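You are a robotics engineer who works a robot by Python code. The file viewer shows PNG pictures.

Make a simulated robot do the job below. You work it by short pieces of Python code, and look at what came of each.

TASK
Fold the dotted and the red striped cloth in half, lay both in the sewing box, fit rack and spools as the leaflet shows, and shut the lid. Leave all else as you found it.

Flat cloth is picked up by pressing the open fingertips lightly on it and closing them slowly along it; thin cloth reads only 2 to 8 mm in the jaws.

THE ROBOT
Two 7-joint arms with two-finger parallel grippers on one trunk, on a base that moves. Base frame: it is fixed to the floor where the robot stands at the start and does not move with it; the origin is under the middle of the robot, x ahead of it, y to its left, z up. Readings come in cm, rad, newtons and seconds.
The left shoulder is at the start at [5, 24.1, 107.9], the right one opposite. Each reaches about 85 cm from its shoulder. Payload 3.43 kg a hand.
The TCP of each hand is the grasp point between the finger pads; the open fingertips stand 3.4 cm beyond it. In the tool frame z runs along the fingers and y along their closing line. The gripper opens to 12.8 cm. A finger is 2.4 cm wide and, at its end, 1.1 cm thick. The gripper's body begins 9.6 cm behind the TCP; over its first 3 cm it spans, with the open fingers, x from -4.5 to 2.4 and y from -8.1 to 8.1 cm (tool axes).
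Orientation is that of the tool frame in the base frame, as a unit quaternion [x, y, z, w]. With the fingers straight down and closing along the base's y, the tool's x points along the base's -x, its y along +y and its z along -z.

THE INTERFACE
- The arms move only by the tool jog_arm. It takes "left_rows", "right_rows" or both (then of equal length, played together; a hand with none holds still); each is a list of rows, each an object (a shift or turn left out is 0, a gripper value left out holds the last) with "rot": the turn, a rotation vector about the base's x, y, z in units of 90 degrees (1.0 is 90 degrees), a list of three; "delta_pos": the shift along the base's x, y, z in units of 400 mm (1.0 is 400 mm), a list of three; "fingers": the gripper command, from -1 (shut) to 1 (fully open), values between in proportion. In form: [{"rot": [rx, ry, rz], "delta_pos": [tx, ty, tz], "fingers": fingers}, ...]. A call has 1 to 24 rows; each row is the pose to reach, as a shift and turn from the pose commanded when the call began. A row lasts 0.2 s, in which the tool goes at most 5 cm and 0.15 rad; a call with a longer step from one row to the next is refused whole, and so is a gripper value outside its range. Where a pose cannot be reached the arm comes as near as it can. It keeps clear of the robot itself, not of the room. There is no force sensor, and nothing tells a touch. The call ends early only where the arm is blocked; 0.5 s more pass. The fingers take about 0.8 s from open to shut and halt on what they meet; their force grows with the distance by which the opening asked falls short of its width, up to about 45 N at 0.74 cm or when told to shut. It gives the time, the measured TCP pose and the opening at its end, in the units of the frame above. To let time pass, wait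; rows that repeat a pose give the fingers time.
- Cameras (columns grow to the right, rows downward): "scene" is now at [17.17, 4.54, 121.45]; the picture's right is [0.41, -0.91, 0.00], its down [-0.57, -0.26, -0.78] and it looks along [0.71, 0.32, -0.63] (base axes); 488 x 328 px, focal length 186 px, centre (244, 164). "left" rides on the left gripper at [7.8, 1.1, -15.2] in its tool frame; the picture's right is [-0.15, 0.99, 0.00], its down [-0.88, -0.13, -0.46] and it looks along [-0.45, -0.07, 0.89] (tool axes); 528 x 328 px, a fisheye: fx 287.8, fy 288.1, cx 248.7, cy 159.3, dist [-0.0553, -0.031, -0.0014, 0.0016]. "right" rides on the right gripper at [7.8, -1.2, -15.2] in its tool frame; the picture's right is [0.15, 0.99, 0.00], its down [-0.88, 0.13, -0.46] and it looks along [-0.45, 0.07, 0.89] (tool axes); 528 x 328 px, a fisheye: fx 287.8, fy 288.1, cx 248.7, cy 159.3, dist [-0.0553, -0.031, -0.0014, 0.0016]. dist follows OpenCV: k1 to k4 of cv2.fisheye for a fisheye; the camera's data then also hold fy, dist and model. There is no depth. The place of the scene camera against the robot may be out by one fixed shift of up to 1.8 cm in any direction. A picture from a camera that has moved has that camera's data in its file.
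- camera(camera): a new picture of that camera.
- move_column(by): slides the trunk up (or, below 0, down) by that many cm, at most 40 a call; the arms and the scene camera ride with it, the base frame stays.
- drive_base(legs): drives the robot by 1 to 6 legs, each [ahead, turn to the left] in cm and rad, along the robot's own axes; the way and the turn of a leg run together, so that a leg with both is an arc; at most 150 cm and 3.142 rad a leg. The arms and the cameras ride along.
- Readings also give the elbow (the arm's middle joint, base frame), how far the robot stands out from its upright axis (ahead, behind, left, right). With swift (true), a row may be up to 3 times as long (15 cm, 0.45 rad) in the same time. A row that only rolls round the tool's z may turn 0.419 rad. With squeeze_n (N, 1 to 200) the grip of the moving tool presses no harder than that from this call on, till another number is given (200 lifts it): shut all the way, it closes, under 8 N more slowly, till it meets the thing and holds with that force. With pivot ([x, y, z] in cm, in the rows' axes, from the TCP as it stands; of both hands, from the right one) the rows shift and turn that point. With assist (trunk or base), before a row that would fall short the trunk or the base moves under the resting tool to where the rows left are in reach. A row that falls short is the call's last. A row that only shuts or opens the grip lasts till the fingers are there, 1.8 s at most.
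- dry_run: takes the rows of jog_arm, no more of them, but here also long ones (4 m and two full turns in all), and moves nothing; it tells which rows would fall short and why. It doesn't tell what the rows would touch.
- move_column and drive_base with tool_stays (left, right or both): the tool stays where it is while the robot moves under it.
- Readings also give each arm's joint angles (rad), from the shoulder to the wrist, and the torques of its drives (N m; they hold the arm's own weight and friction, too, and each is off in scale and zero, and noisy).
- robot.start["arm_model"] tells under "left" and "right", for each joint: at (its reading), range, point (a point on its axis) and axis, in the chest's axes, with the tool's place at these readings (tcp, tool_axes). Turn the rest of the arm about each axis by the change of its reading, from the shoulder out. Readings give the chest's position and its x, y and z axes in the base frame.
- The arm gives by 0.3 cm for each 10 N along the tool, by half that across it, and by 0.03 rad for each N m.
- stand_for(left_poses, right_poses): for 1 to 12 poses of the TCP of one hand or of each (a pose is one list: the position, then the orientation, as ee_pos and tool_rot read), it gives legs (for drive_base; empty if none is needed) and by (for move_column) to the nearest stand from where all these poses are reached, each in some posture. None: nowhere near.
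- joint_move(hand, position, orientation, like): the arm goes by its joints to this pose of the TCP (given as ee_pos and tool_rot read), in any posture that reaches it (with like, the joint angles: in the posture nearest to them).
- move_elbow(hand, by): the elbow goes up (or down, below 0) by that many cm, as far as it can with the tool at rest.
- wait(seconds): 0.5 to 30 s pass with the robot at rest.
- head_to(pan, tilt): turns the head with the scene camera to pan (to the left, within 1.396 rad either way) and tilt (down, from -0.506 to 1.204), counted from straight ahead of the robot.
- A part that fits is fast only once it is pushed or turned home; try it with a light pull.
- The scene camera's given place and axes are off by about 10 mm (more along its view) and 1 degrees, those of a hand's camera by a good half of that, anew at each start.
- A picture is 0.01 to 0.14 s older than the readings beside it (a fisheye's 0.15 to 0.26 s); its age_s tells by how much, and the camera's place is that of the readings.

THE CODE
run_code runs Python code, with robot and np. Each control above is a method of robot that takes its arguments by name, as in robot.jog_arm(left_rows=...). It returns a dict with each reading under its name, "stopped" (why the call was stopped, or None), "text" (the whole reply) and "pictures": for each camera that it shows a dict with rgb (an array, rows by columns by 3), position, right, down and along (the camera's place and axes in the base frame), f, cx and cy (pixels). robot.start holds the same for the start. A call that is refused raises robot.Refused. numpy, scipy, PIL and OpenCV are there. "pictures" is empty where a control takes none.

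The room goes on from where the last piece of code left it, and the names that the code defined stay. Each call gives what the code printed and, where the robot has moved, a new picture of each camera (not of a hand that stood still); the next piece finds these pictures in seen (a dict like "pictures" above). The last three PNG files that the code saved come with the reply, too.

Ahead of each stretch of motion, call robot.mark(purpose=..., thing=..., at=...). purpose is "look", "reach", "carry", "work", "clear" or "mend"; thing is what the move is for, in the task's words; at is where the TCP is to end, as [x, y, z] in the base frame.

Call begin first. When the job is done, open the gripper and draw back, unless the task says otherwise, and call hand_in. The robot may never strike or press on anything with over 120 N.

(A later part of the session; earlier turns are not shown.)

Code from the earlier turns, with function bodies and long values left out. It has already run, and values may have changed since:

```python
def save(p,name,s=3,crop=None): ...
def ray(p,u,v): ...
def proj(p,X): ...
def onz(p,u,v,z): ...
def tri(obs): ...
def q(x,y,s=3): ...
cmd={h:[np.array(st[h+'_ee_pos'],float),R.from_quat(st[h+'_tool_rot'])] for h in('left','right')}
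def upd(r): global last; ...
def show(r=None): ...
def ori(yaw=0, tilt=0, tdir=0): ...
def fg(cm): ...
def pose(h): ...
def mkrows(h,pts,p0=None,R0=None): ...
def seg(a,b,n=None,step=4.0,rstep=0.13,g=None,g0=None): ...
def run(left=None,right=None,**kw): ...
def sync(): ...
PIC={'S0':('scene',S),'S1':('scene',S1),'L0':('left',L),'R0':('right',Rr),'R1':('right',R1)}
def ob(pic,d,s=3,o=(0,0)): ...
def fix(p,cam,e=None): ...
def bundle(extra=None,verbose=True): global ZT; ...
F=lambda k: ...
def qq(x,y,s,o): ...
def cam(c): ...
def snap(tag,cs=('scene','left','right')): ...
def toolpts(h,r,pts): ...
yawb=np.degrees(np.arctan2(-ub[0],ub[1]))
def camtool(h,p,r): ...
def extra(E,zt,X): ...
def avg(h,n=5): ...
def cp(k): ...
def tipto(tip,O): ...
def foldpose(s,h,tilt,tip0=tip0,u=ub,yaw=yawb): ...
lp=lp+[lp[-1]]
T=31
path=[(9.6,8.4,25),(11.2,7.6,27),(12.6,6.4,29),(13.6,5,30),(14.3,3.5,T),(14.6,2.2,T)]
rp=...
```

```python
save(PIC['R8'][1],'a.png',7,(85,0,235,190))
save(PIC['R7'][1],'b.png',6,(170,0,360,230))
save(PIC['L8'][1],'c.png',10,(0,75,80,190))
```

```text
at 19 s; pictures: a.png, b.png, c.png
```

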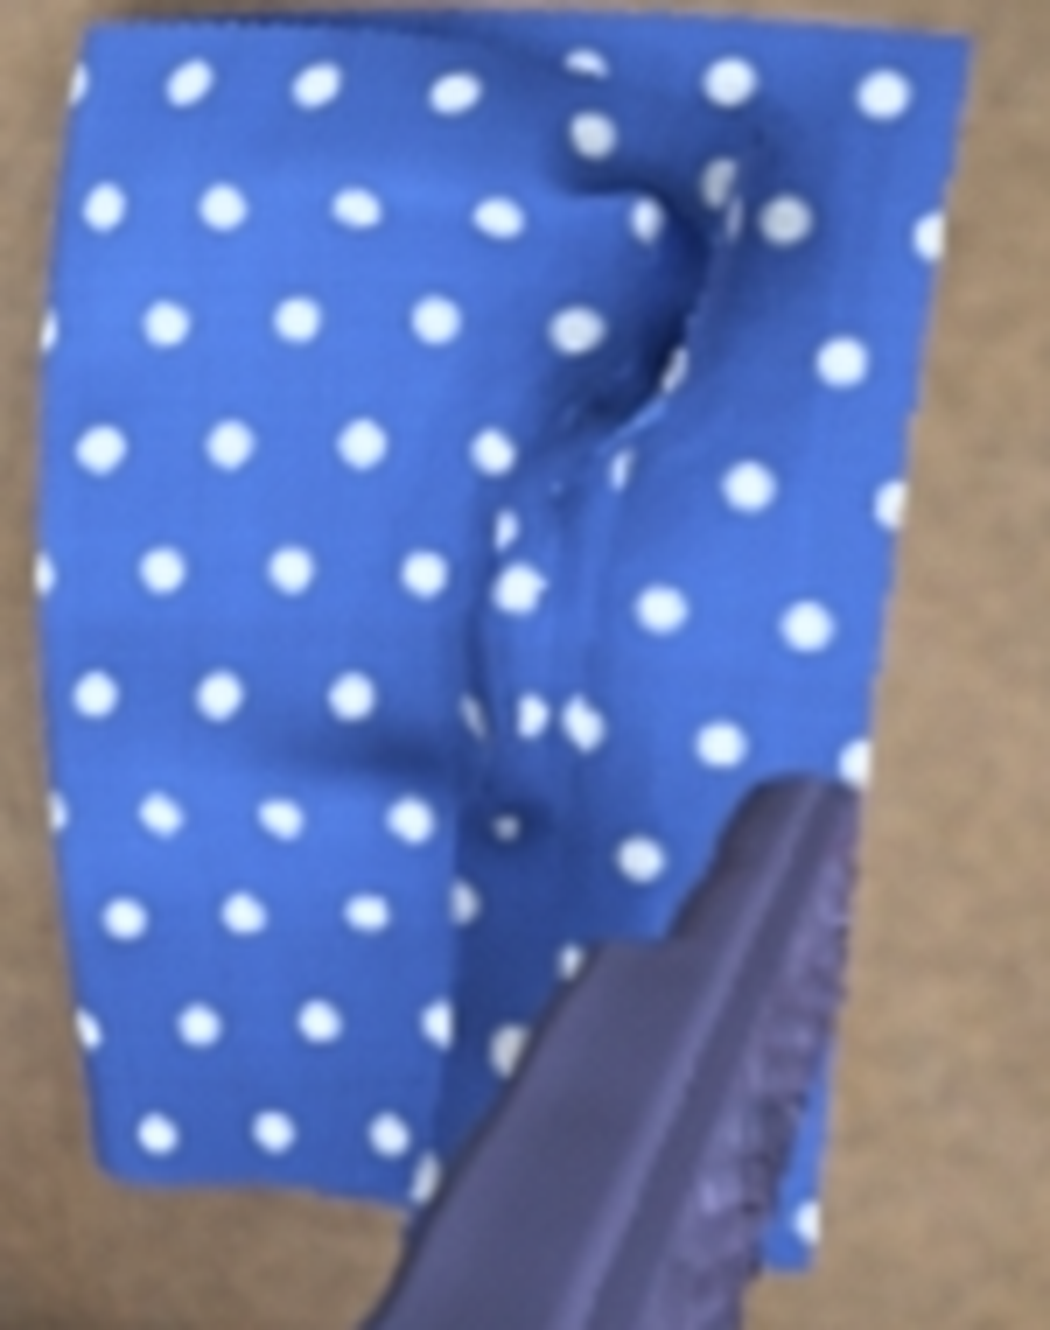

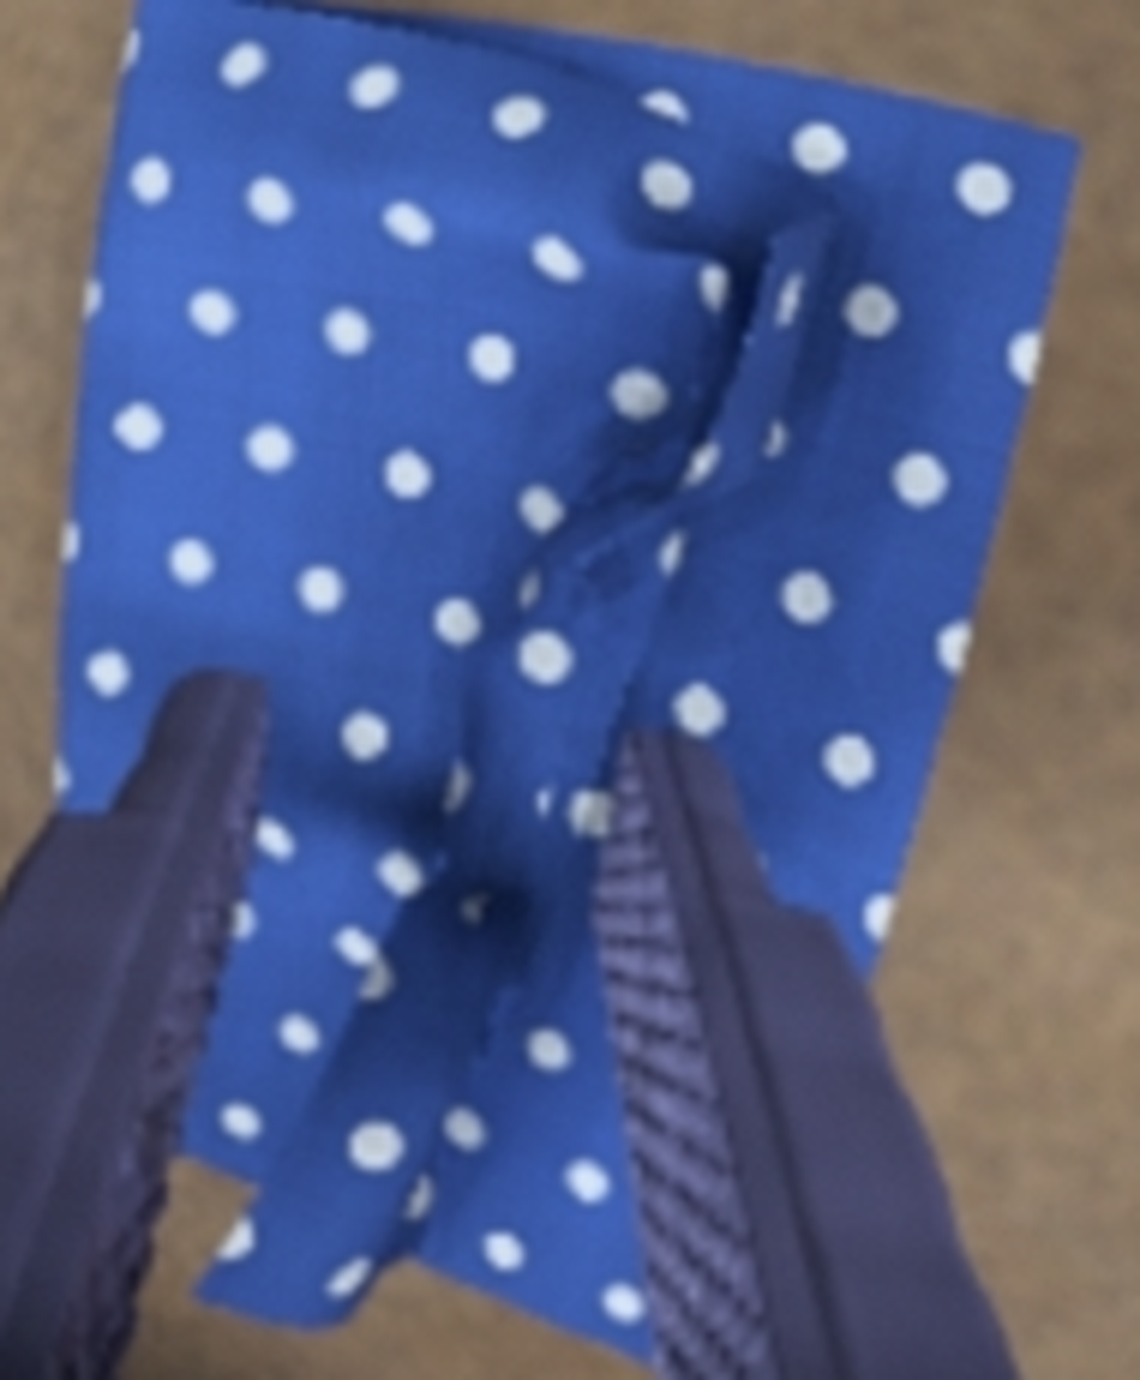

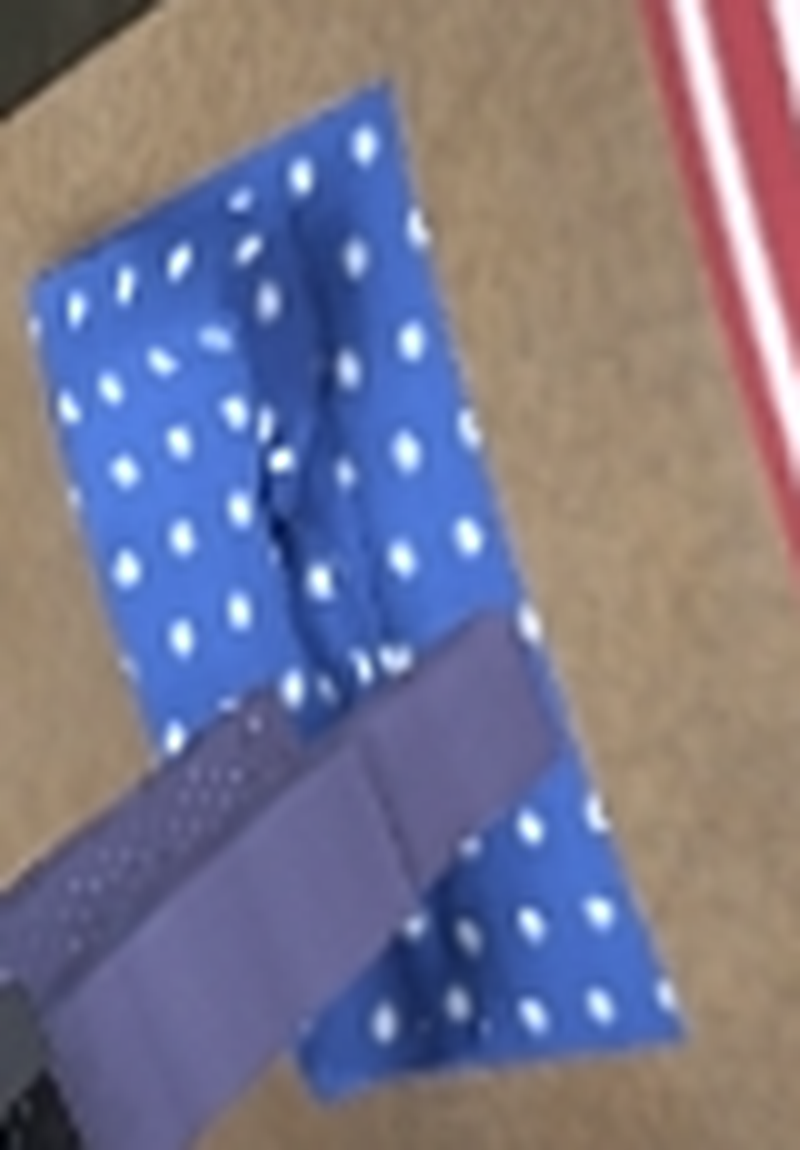

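```python
r7,r8,l8,s8=F('R7'),F('R8'),F('L8'),F('S8')
a7=lambda x,y:(r7,*qq(x,y,6,(170,0)));a8=lambda x,y:(r8,*qq(x,y,7,(85,0)));al=lambda x,y:(l8,*qq(x,y,10,(0,75)));as_=lambda x,y:(s8,*qq(x,y,8,(195,110)))
for n,o in dict(A=[a7(790,300),a8(735,215),al(268,300)],C=[a7(703,462),a8(675,368),al(280,460)],B=[a7(775,438),al(348,370)],D=[a7(670,553),a8(620,470),al(345,472)],E=[a7(545,657),a8(518,588),al(320,580)],G=[a7(713,287),a8(647,218)],H=[a7(638,393),a8(577,330)],I=[a7(668,185),a8(592,135),al(248,248)],
  cornerN=[a7(770,235),al(228,285)],
  fA=[a7(375,1145),al(385,1022)],fB=[a7(347,1277),as_(484,317)],fC=[a7(232,1240),a8(425,1175)],fcorner=[a7(195,1293),al(298,1045)],fc2=[a7(325,1328),al(325,1102),as_(480,290)],
  mid=[a7(455,783),a8(470,715)],mid2=[a7(545,800),a8(533,715)],bl=[a7(1082,143),a8(975,37),al(388,75),as_(335,765)],bfl=[a8(812,1270),al(688,1040),as_(362,335)],fold_n=[a8(90,27),al(30,280),as_(743,765)],fold_f=[a8(105,1175),as_(680,330)]).items():
    print(n,*tri(o))
save(PIC['S8'][1],'s.png',14,(228,138,298,213))
```

```text
A [57.09  2.92 78.79] [array([-0.2,  1.3]), array([ 0.1, -1.5]), array([0.1, 0.3])]
C [59.29  2.54 79.03] [array([-0.7,  4.9]), array([-0.8,  1.2]), array([-0.3, -2.5])]
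B [58.92  2.58 76.71] [array([-0.3,  0.7]), array([-0. , -0.3])]
D [60.85  1.58 76.54] [array([-1.1,  1.5]), array([ 0.7, -2.1]), array([0.1, 0.4])]
E [62.54  0.5  77.05] [array([-1. ,  1.5]), array([ 0.6, -2.2]), array([0.2, 0.5])]
G [57.51  1.13 75.85] [array([-0. ,  1.5]), array([-0.1, -1.1])]
H [59.39 -0.01 74.35] [array([0.2, 1.6]), array([-0.3, -1.2])]
I [56.31  0.5  76.86] [array([-1.3,  0.8]), array([ 1. , -1.9]), array([0.2, 0.5])]
cornerN [56.39  2.78 79.65] [array([-0.2,  0.8]), array([-0. , -0.3])]
fA [70.01  0.06 78.42] [array([-3.9,  4.4]), array([ 0.6, -2.6])]
fB [69.35  1.48 81.2 ] [array([-0.2,  0.4]), array([-0. ,  0.1])]
fC [67.46  1.52 83.87] [array([3.3, 5.6]), array([-3.5, -3.8])]
fcorner [69.5   0.16 81.93] [array([ 4.9, -3.8]), array([-1. ,  2.3])]
fc2 [69.73  1.63 82.19] [array([-2.4,  3.4]), array([ 0.4, -1.7]), array([0.2, 0. ])]
mid [64.47 -0.05 77.34] [array([0.8, 1.7]), array([-0.9, -1.2])]
mid2 [65.25  0.29 74.9 ] [array([0.3, 0.5]), array([-0.3, -0.3])]
bl [54.35  5.11 76.5 ] [array([-0.5,  0.8]), array([ 0.7, -1.4]), array([0.1, 0.5]), array([0.1, 0. ])]
bfl [72.4   6.07 76.63] [array([ 1.5, -2.3]), array([-0. ,  0.8]), array([ 0.4, -0.4])]
fold_n [55.06 -7.47 77.19] [array([ 0.8, -1. ]), array([-0.1,  0.9]), array([0.1, 0.3])]
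fold_f [73.41 -6.08 76.97] [array([ 0.6, -0.8]), array([ 0.2, -0.4])]
at 19 s; pictures: s.png
```

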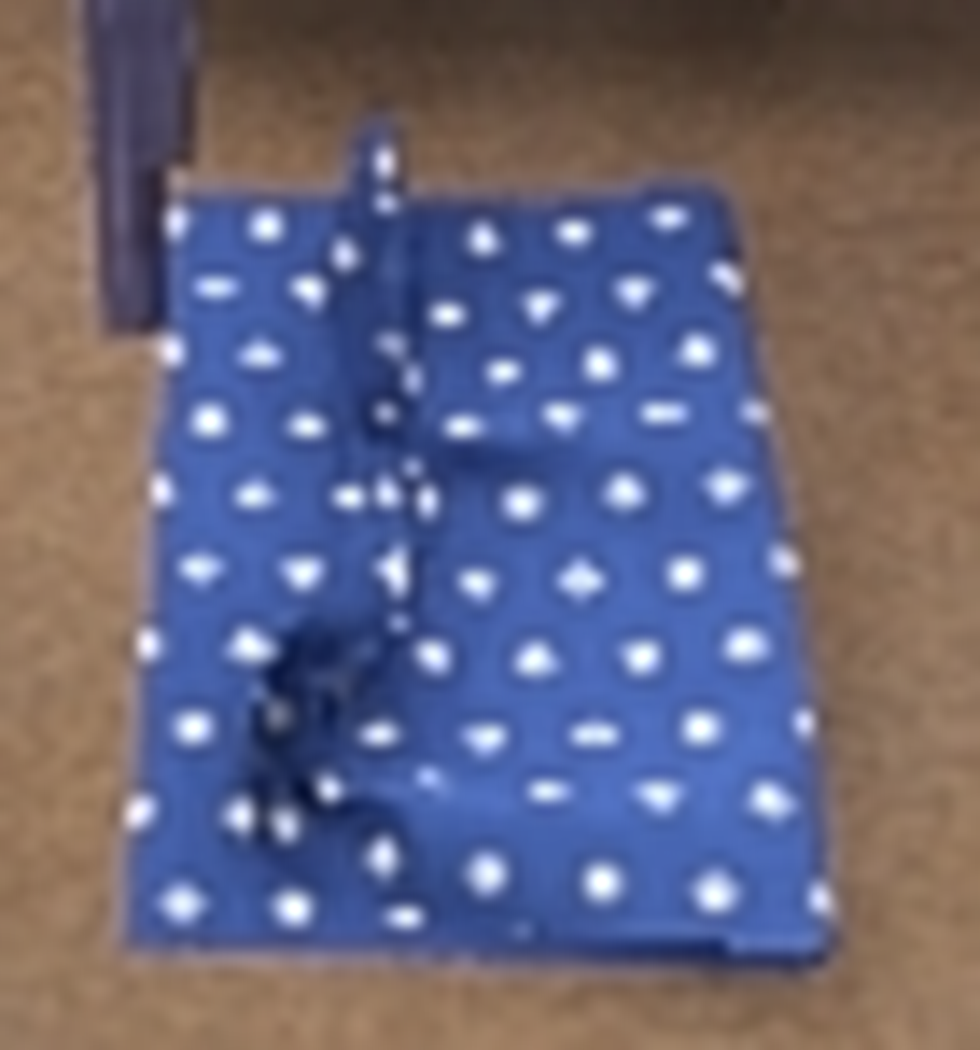

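```python
Ob=ori(yawb)
tgt=np.array([69.4,1.1,83.6])
robot.mark(purpose='mend',thing='dotted cloth',at=tgt.tolist())
rp=[(np.array(p),Ob,5) for p in [(64.8,6.4,87.7),(66.8,3.9,87.5),(68.6,1.8,87),(69.4,1.1,85.6),tgt]]
run(right=rp);show()
snap('9');save(PIC['R9'][1],'r.png',6,(150,20,360,245));save(PIC['S9'][1],'s.png',10,(215,120,315,215));save(PIC['L9'][1],'c.png',10,(0,75,80,190))
```

```text
t 20.6 stopped None base [18.12, -0.01, 0.001] chest [17.97, 0.1, 107.83]
left [60.53, 39.14, 97.43] z [-0. -0. -1.] y [-0.06  1.   -0.  ] open 5.02 q [1.993, 1.21, -1.677, 1.733, -1.37, 1.833, -2.534] elb [35.01, 52.54, 112.86] tq [8.87, -3.64, 6.24, -0.51, -0.04, -0.07, 0.11]
right [69.41, 1.17, 83.47] z [-0. -0. -1.] y [-0.07  1.   -0.  ] open 4.99 q [1.663, 0.066, -1.745, 1.171, -1.419, 1.456, -2.122] elb [53.64, -24.55, 110.54] tq [16.81, 1.72, 6.04, 0.03, 0.09, 0.06, 0.09]
at 21 s; pictures: scene, right, r.png, s.png, c.png
```

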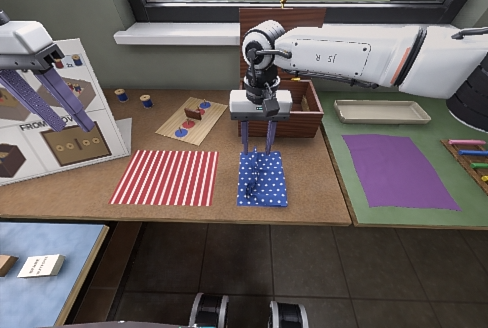

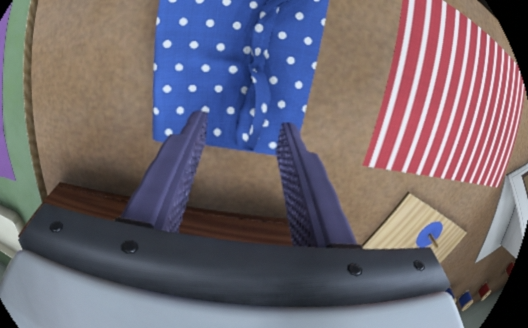

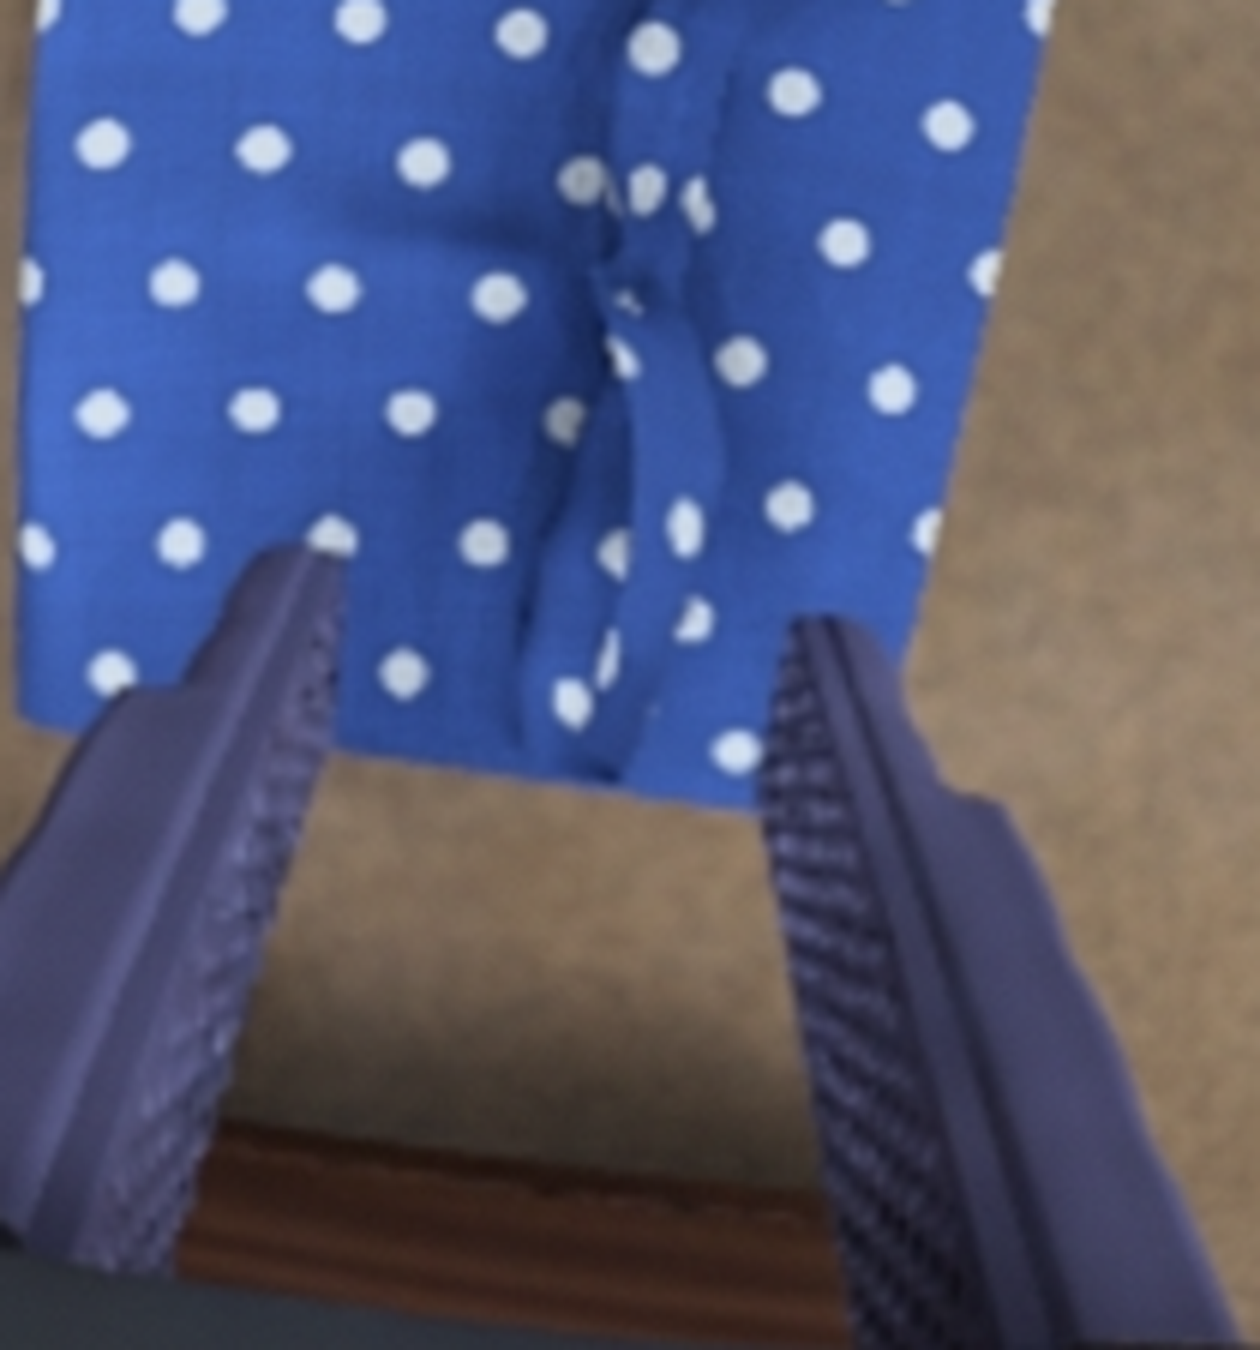

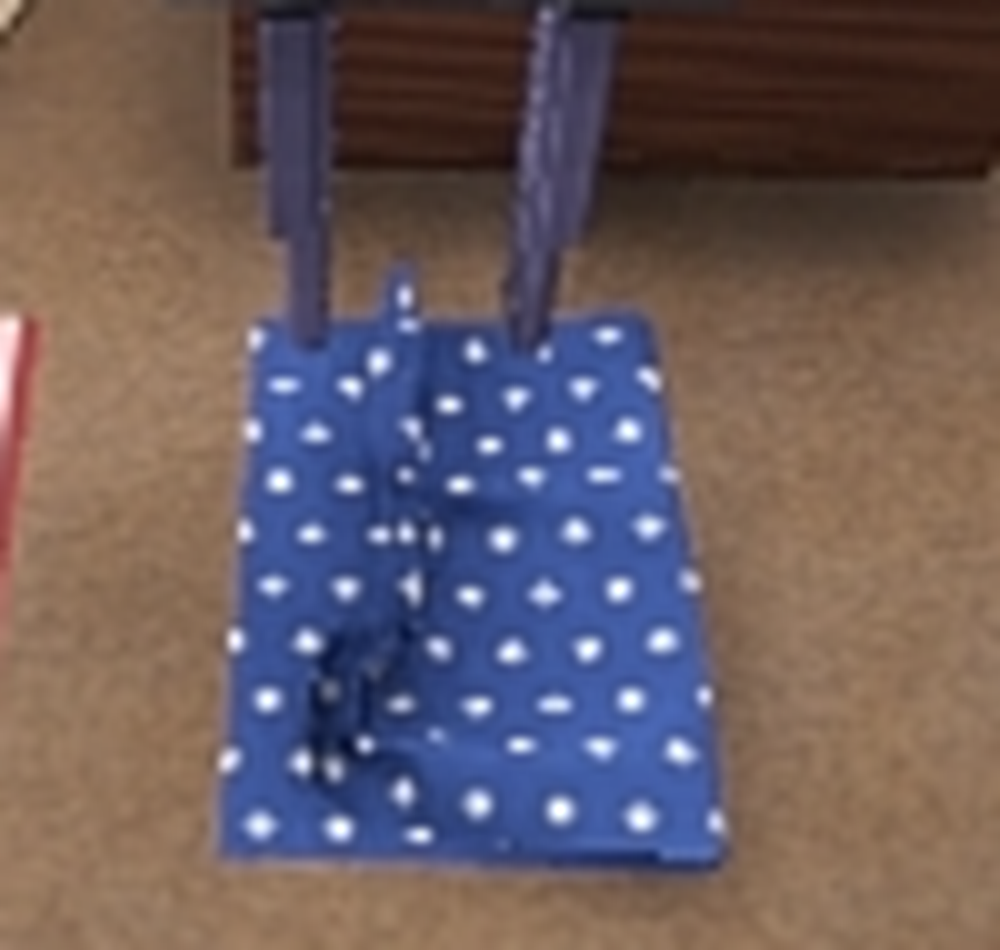

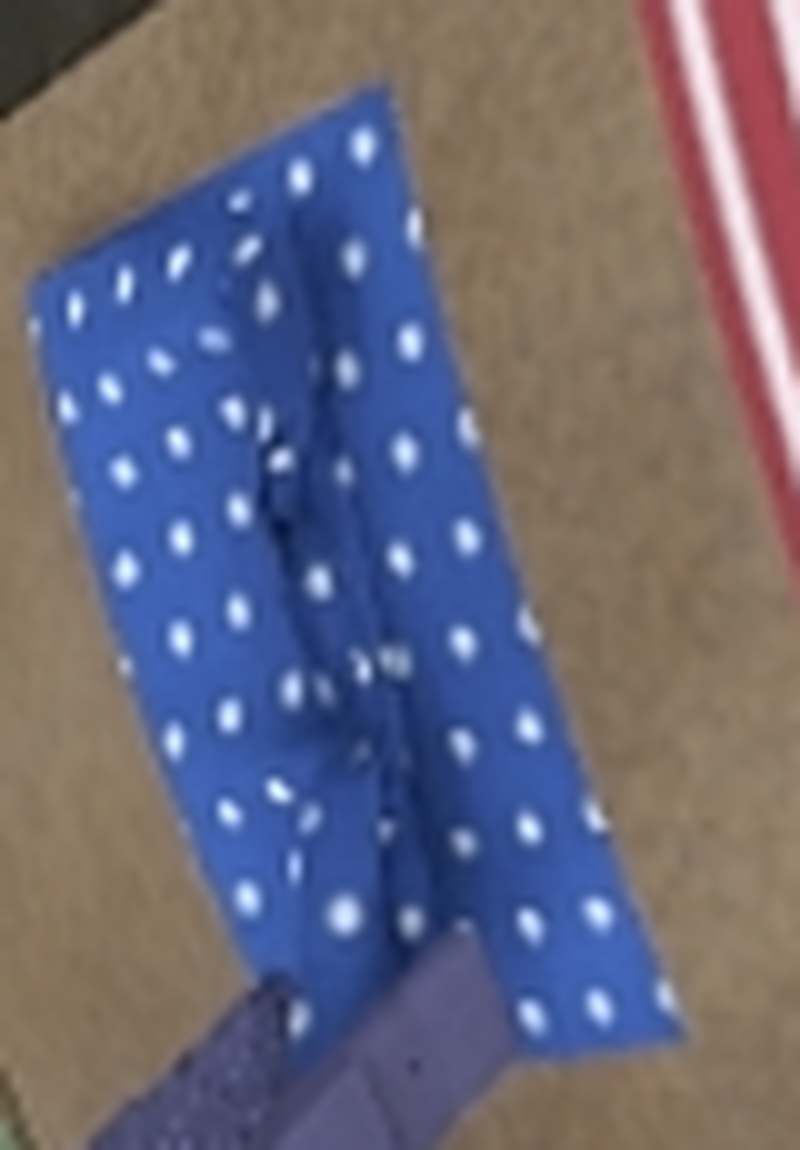

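```python
def tp(tip,tilt,yaw=yawb,tdir=None):
    O=ori(yaw,tilt,yaw-90 if tdir is None else tdir);return tipto(tip,O),O
t0=[69.4,1.2,79.7]
robot.mark(purpose='mend',thing='dotted cloth',at=tp([71.3,4.8,78.3],15)[0].tolist())
run(right=[(*tp(t0,0),w) for w in (3.5,2.2,1.2,0.5,0,0)]);show()
run(right=[(*tp(t,a),0) for t,a in [([69.8,2.0,79.9],3),([70.3,3,79.8],7),([70.9,4,79.3],11),([71.3,4.7,78.6],15)]]);show()
snap('10');save(PIC['R10'][1],'r.png',6,(150,0,360,245));save(PIC['S10'][1],'s.png',10,(215,120,315,215));save(PIC['L10'][1],'c.png',10,(0,75,80,190))
```

```text
t 22.9 stopped None base [18.12, -0.01, 0.001] chest [17.97, 0.1, 107.83]
left [60.53, 39.14, 97.43] z [-0. -0. -1.] y [-0.06  1.   -0.  ] open 5.02 q [1.993, 1.21, -1.677, 1.733, -1.37, 1.833, -2.534] elb [35.01, 52.54, 112.86] tq [8.43, -2.93, 6.05, -0.23, 0.0, -0.06, 0.09]
right [69.5, 1.27, 83.03] z [-0. -0. -1.] y [-0.07  1.    0.  ] open 0.17 q [1.655, 0.061, -1.751, 1.164, -1.422, 1.449, -2.122] elb [53.78, -24.11, 109.99] tq [16.45, 0.99, 5.7, -0.06, 0.07, -0.01, 0.07]
t 24.3 stopped None base [18.12, -0.01, 0.001] chest [17.97, 0.08, 107.83]
left [60.54, 39.11, 97.44] z [-0. -0. -1.] y [-0.06  1.   -0.  ] open 5.02 q [1.993, 1.21, -1.677, 1.733, -1.37, 1.833, -2.534] elb [35.01, 52.54, 112.86] tq [8.55, -2.63, 5.99, -0.46, 0.01, -0.08, 0.06]
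right [71.11, 5.03, 82.37] z [ 0.01 -0.21 -0.98] y [-0.06  0.97 -0.21] open 0.17 q [1.621, -0.311, -1.833, 0.661, -1.456, 1.611, -2.253] elb [52.04, -12.84, 108.91] tq [16.83, 1.74, 4.09, -0.38, -0.14, 0.16, 0.13]
at 25 s; pictures: scene, right, r.png, s.png, c.png
```

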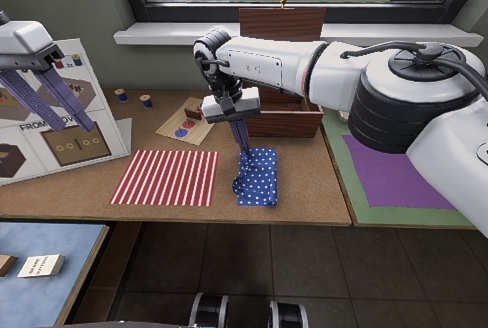

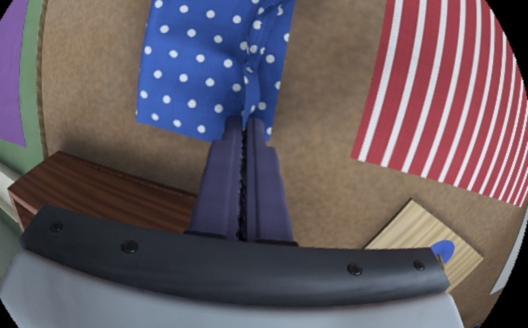

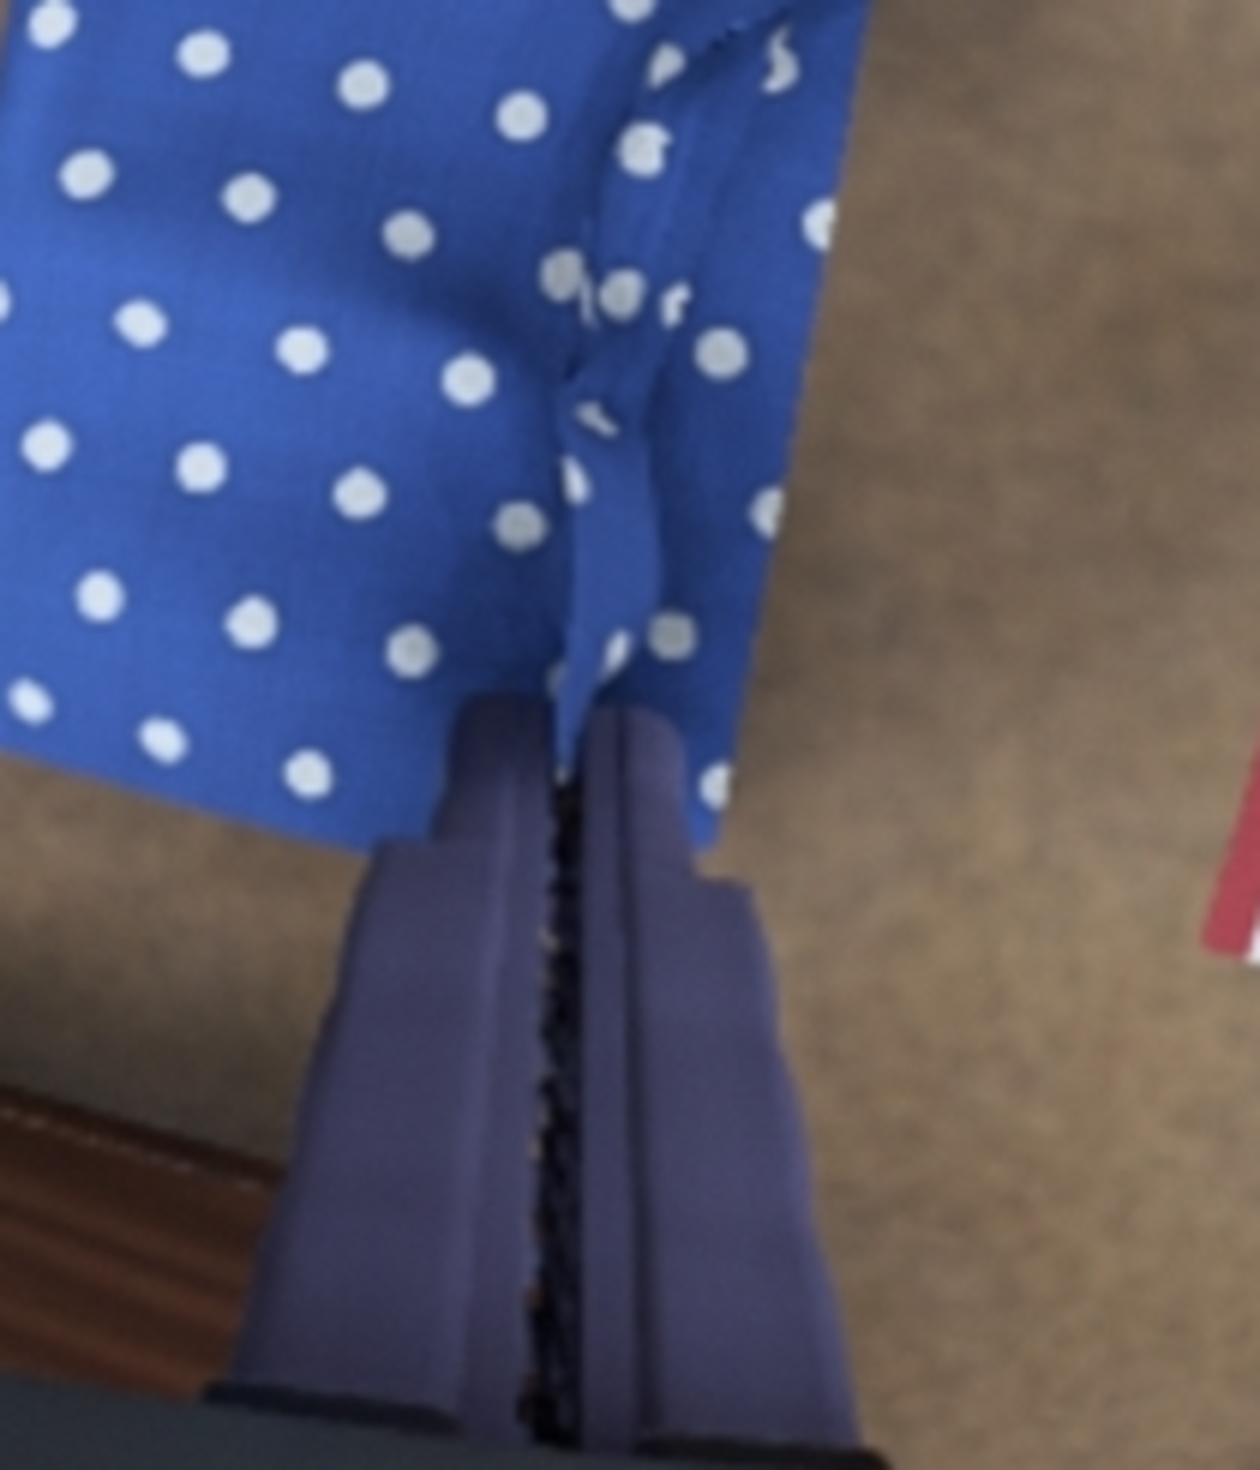

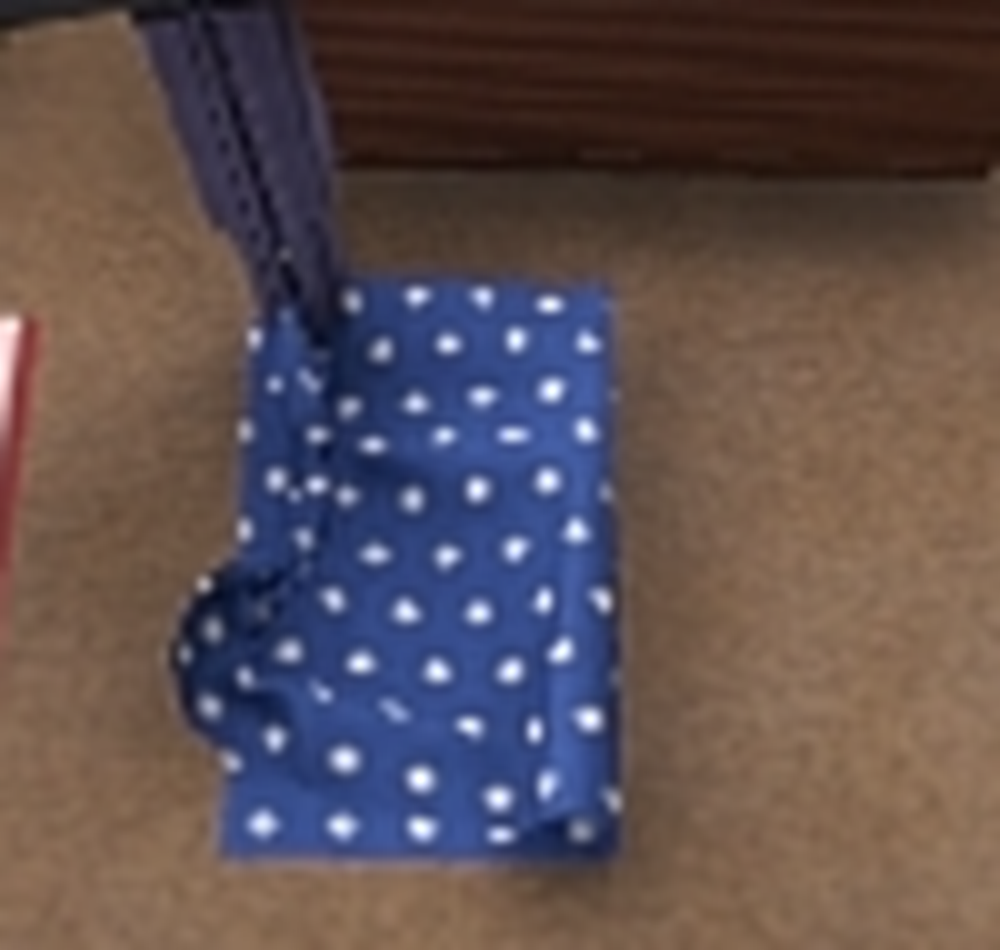

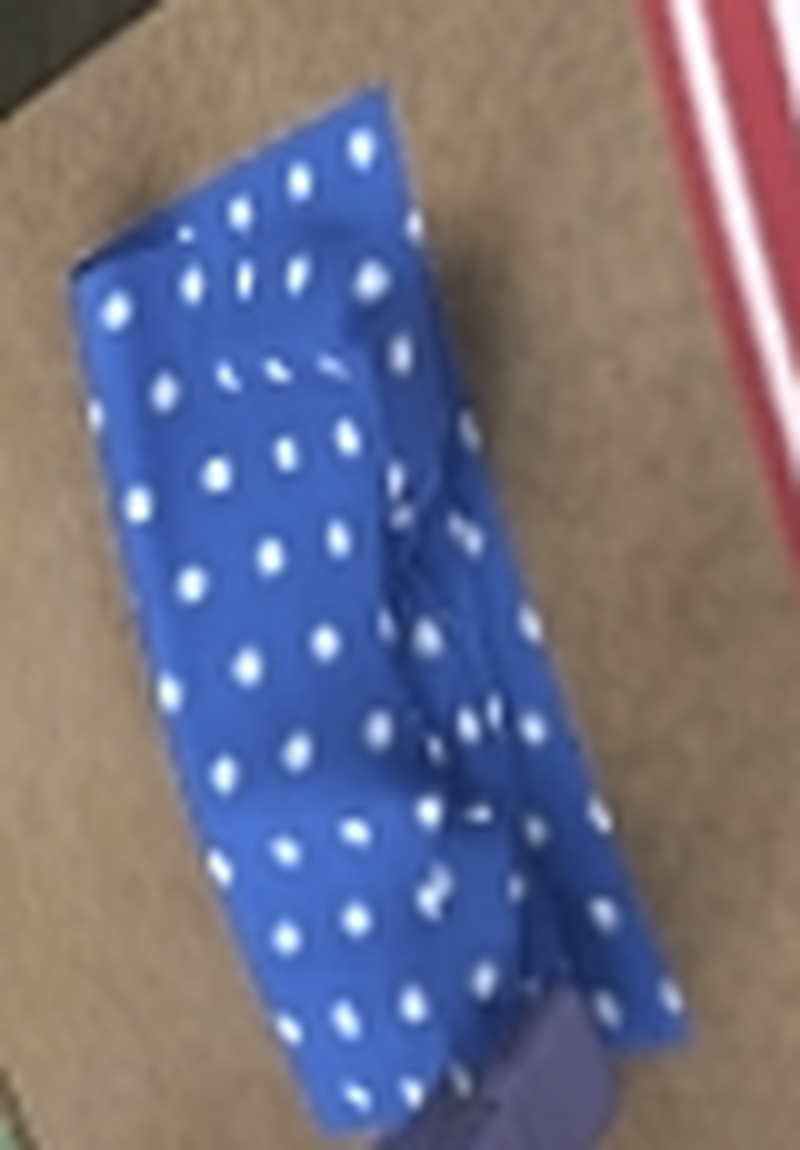

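```python
r9,l9,s9=F('R9'),F('L9'),F('S9')
a9=lambda x,y:(r9,*qq(x,y,6,(150,20)));al9=lambda x,y:(l9,*qq(x,y,10,(0,75)));as9=lambda x,y:(s9,*qq(x,y,10,(215,120)))
for n,o in dict(h7=[a9(622,357),a8(465,903),al9(310,820),as9(412,428)],sm=[a9(628,300),a8(507,827),al9(362,752),as9(405,474)],
  h5=[a9(612,197),a8(470,715),al9(325,690),as9(435,538)],m2=[a9(647,190),a8(533,715),al9(362,665),as9(405,533)],m4=[a9(697,205),a8(583,720),al9(395,662),as9(378,535)],
  d81=[a9(685,527),al9(345,915),as9(379,360)],h9=[a9(608,658),al9(298,1020),as9(405,295)],E=[a9(654,47),a8(518,588),al9(320,580),as9(412,588)],
  t67=[a9(498,297),a8(410,820),al9(280,790),as9(460,485)],t49=[a9(360,18),a8(290,570),al9(182,638),as9(543,594)],bot=[a9(843,243),a8(720,745),al9(463,743),as9(350,484)]).items():
    print(n,*tri(o))
r10,l10,s10=F('R10'),F('L10'),F('S10')
b=lambda x,y:(r10,*qq(x,y,6,(150,0)));bl_=lambda x,y:(l10,*qq(x,y,10,(0,75)));bs=lambda x,y:(s10,*qq(x,y,10,(215,120)))
for n,o in dict(h7=[b(573,480),bl_(435,885),bs(310,380)],sm=[b(595,418),bl_(480,815),bs(318,435)],h5=[b(587,297),bl_(436,748),bs(345,495)],m2=[b(622,293),bl_(469,725),bs(315,485)],E=[b(643,148),bl_(428,636),bs(303,538)]).items():
    print(n,*tri(o))
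```

```text
h7 [65.95  1.05 79.84] [array([-1.1,  0.4]), array([ 1.1, -2.4]), array([0. , 0.5]), array([-0. , -0.4])]
sm [65.62  1.1  78.01] [array([-0.6,  0.5]), array([ 1.7, -1.9]), array([-0.2,  0.9]), array([0.1, 0. ])]
h5 [64.3   0.32 77.54] [array([-4.7, -2.7]), array([ 2.2, -1.8]), array([ 0.4, -0.3]), array([-0.4, -1.4])]
m2 [64.29  1.03 77.14] [array([-1. , -0.2]), array([ 1.3, -1.9]), array([0. , 0.8]), array([ 0. , -0.2])]
m4 [64.39  1.71 76.83] [array([-0.7,  0.1]), array([ 1.7, -1.4]), array([-0.1,  0.4]), array([ 0.2, -0.2])]
d81 [67.41  2.1  80.66] [array([-0.3, -0.5]), array([-0. ,  0.4]), array([-0.1,  0.2])]
h9 [68.46  1.49 82.28] [array([-0.2, -0.4]), array([0. , 0.2]), array([-0.1,  0. ])]
E [62.48  0.69 77.28] [array([-1.3, -0.2]), array([ 1.9, -2.1]), array([0.1, 0.4]), array([ 0.2, -0.5])]
t67 [65.51 -0.41 78.7 ] [array([ 0.1, -3.2]), array([-1.3, -2. ]), array([ 1.3, -0.9]), array([ 0.2, -1.9])]
t49 [62.49 -2.74 78.14] [array([-0.5, -3.8]), array([-1.7, -2. ]), array([ 1.7, -0.9]), array([ 0., -2.])]
bot [65.    3.37 77.42] [array([-4.7,  7.6]), array([-3.6,  5.8]), array([-2.2, -4.2]), array([-2.6,  1.4])]
h7 [67.51  3.89 79.62] [array([ 1.6, -1.1]), array([0.1, 0.3]), array([ 0.3, -0.1])]
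sm [67.18  3.62 77.57] [array([ 1.6, -0.9]), array([0.1, 0.3]), array([ 0.4, -0.1])]
h5 [65.79  2.84 77.09] [array([-2.1, -2.5]), array([ 0.9, -1.1]), array([-0., -1.])]
m2 [65.71  3.56 77.07] [array([ 2.2, -0.6]), array([-0. ,  0.4]), array([0.4, 0. ])]
E [63.83  3.57 77.36] [array([ 3.9, -1.4]), array([0.3, 0. ]), array([ 1. , -0.5])]
at 25 s; pictures: none, as the robot has not moved
```

```python
robot.mark(purpose='mend',thing='dotted cloth',at=tp([69.3,0.2,79.5],0)[0].tolist())
run(right=[(*tp(t,a),0) for t,a in [([70.8,3.7,79.2],9),([70.2,2.5,79.5],5),([69.7,1.3,79.6],2),([69.3,0.2,79.5],0)]]);show()
snap('11');save(PIC['R11'][1],'r.png',6,(130,0,340,245));save(PIC['S11'][1],'s.png',10,(215,120,315,215))
```

```text
t 25.7 stopped None base [18.12, -0.01, 0.001] chest [17.97, 0.09, 107.83]
left [60.54, 39.14, 97.43] z [-0. -0. -1.] y [-0.06  1.   -0.  ] open 5.02 q [1.993, 1.21, -1.677, 1.731, -1.37, 1.833, -2.534] elb [34.75, 52.33, 113.21] tq [8.65, -3.59, 5.61, -0.21, -0.11, 0.03, 0.13]
right [69.14, -0.34, 83.26] z [-0.    0.04 -1.  ] y [-0.07  1.    0.04] open 0.17 q [1.655, 0.152, -1.733, 1.264, -1.422, 1.419, -2.117] elb [53.87, -26.71, 110.24] tq [16.03, 0.44, 5.99, -0.11, 0.19, -0.01, 0.05]
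at 26 s; pictures: scene, right, r.png, s.png
```

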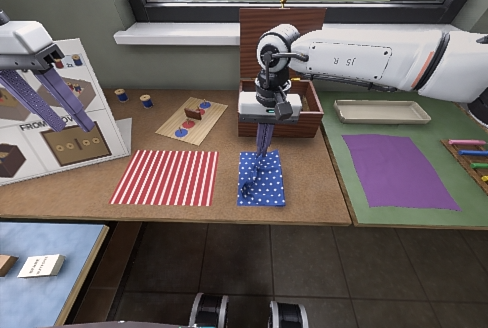

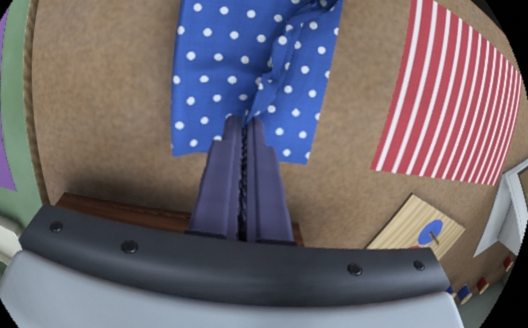

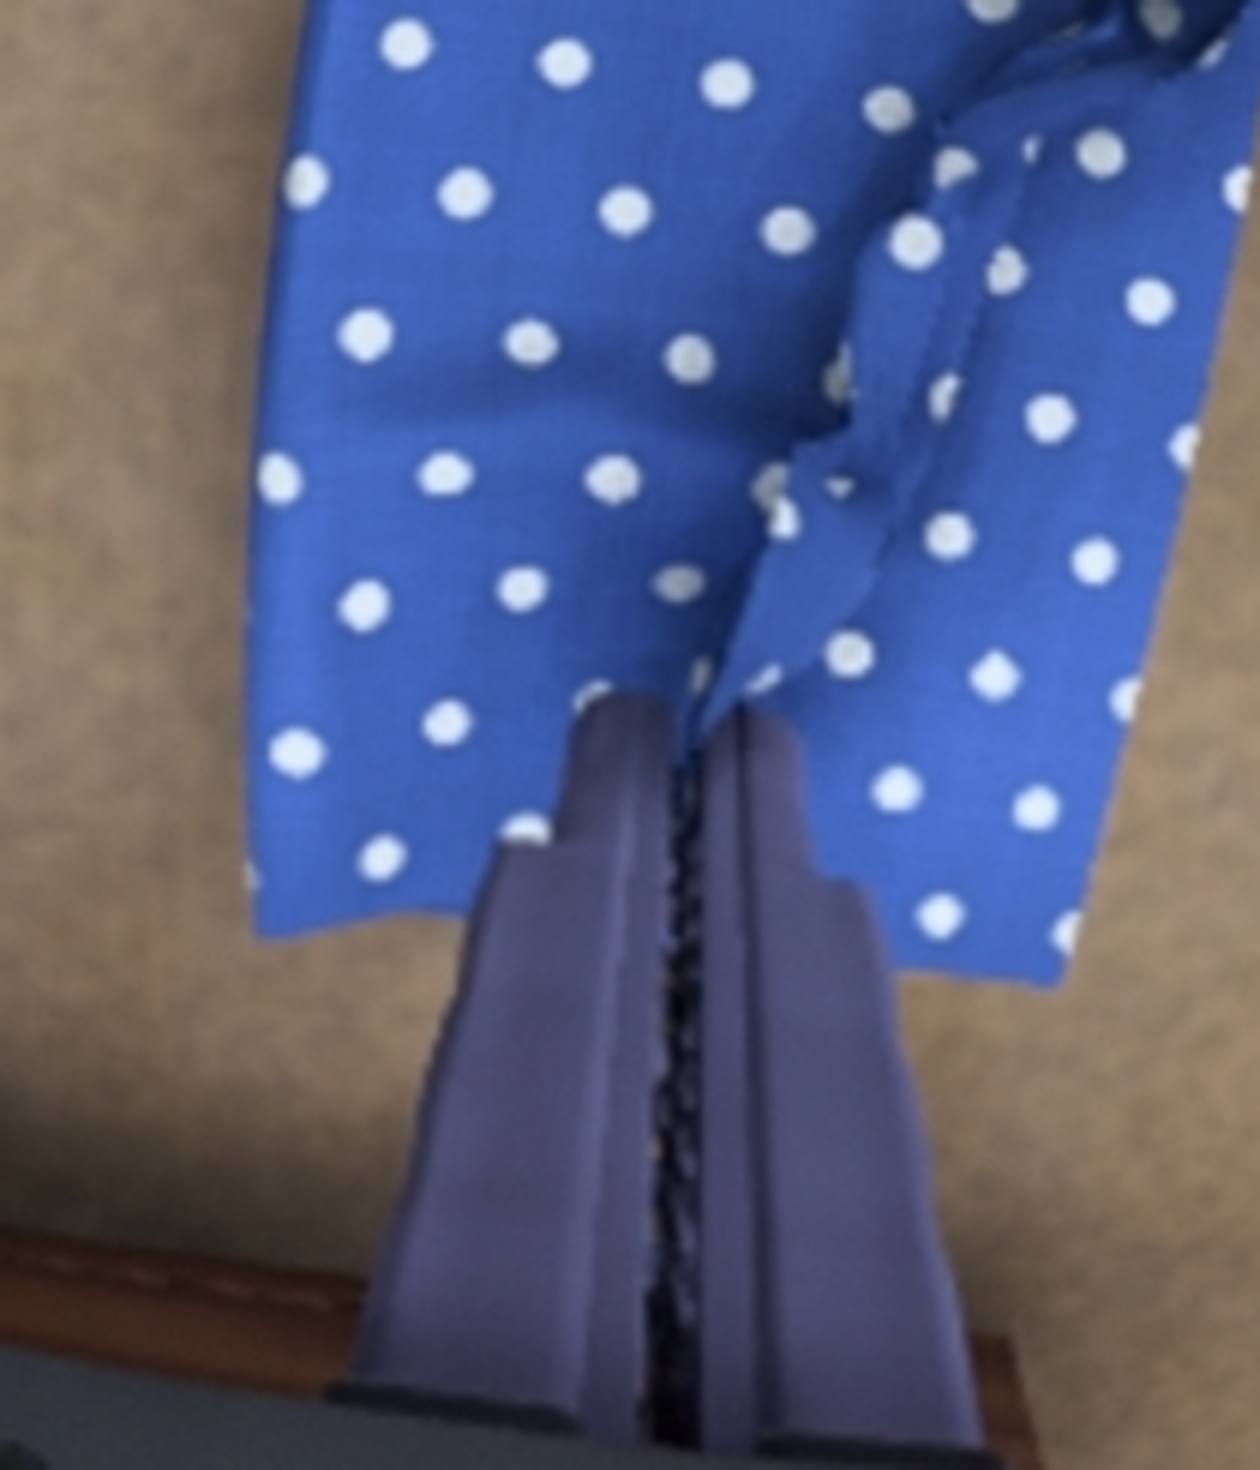

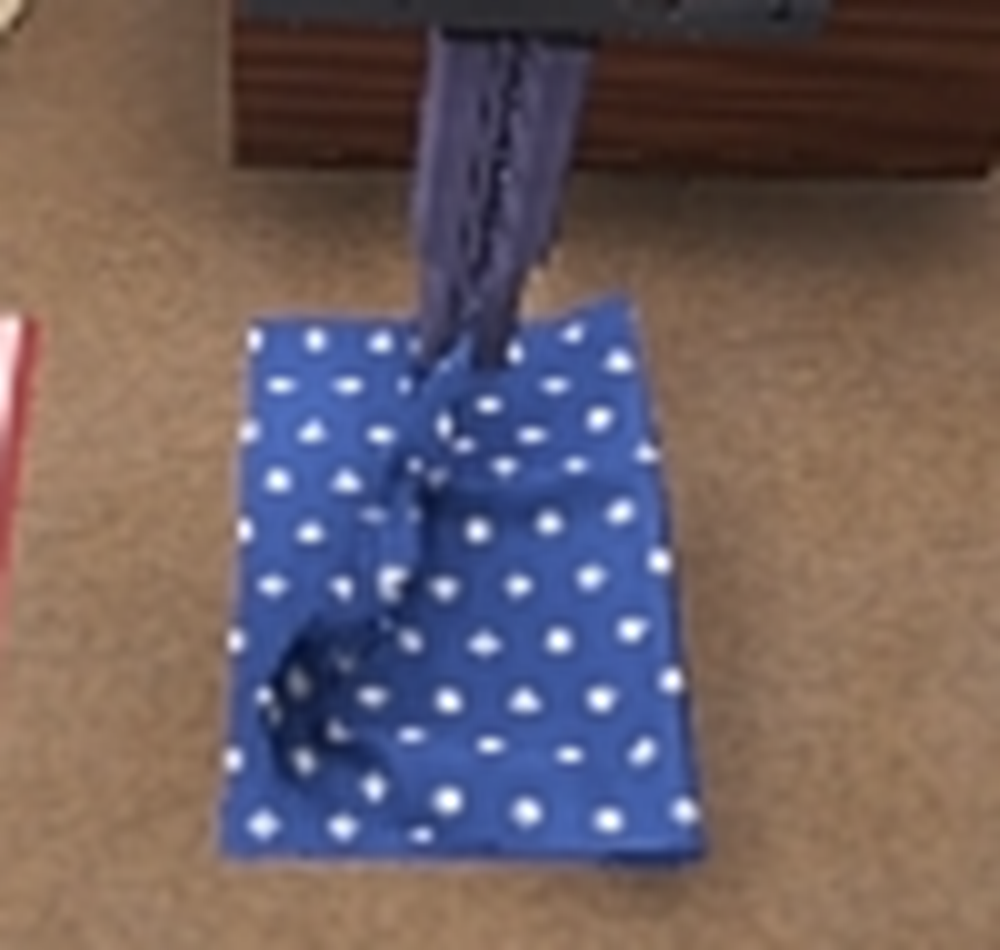

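```python
s11=F('S11');bs=lambda x,y,z=77.1:onz(s11,*qq(x,y,10,(215,120)),z)
print('fold',bs(668,580),'pleat',bs(425,545),bs(360,545),'E',bs(392,582),'left edge',bs(237,580,76.7))
xc=64.1
def rt(tip,tilt): return tp(tip,tilt,tdir=yawb+90)
rp=[(*rt([69.2,-0.2,79.6],2),2.0),(*rt([69.2,-0.4,80.2],2),3.5),(*rt([68.8,-0.8,82.4],6),3.5),(*rt([67.6,-2.0,83.4],13),3),(*rt([66.2,-3.2,82.8],20),1.5),(*rt([65,-3.9,81.4],27),0),(*rt([xc+.2,-4.1,79.8],34),0),(*rt([xc+.2,-4.1,78.6],40),0)]
Ol=ori(yawb,4,yawb+90)
lt0=np.array([xc-0.1,2.6,79.5])
lp=[(p,Rr_,5) for p,Rr_,_ in seg(cmd['left'],(tipto(lt0+[0,8,6],Ol),Ol),n=7)+seg((tipto(lt0+[0,8,6],Ol),Ol),(tipto(lt0,Ol),Ol),n=3)]
rp+= [rp[-1]]*(len(lp)-len(rp))
d=robot.dry_run(left_rows=mkrows('left',lp),right_rows=mkrows('right',rp));print(d['text'])
```

```text
fold [63.3  -6.23 77.1 ] pleat [63.88  0.45 77.1 ] [63.72  2.25 77.1 ] E [62.57  1.3  77.1 ] left edge [62.52  5.58 76.7 ]
every row is in reach
at 26 s; pictures: scene
```

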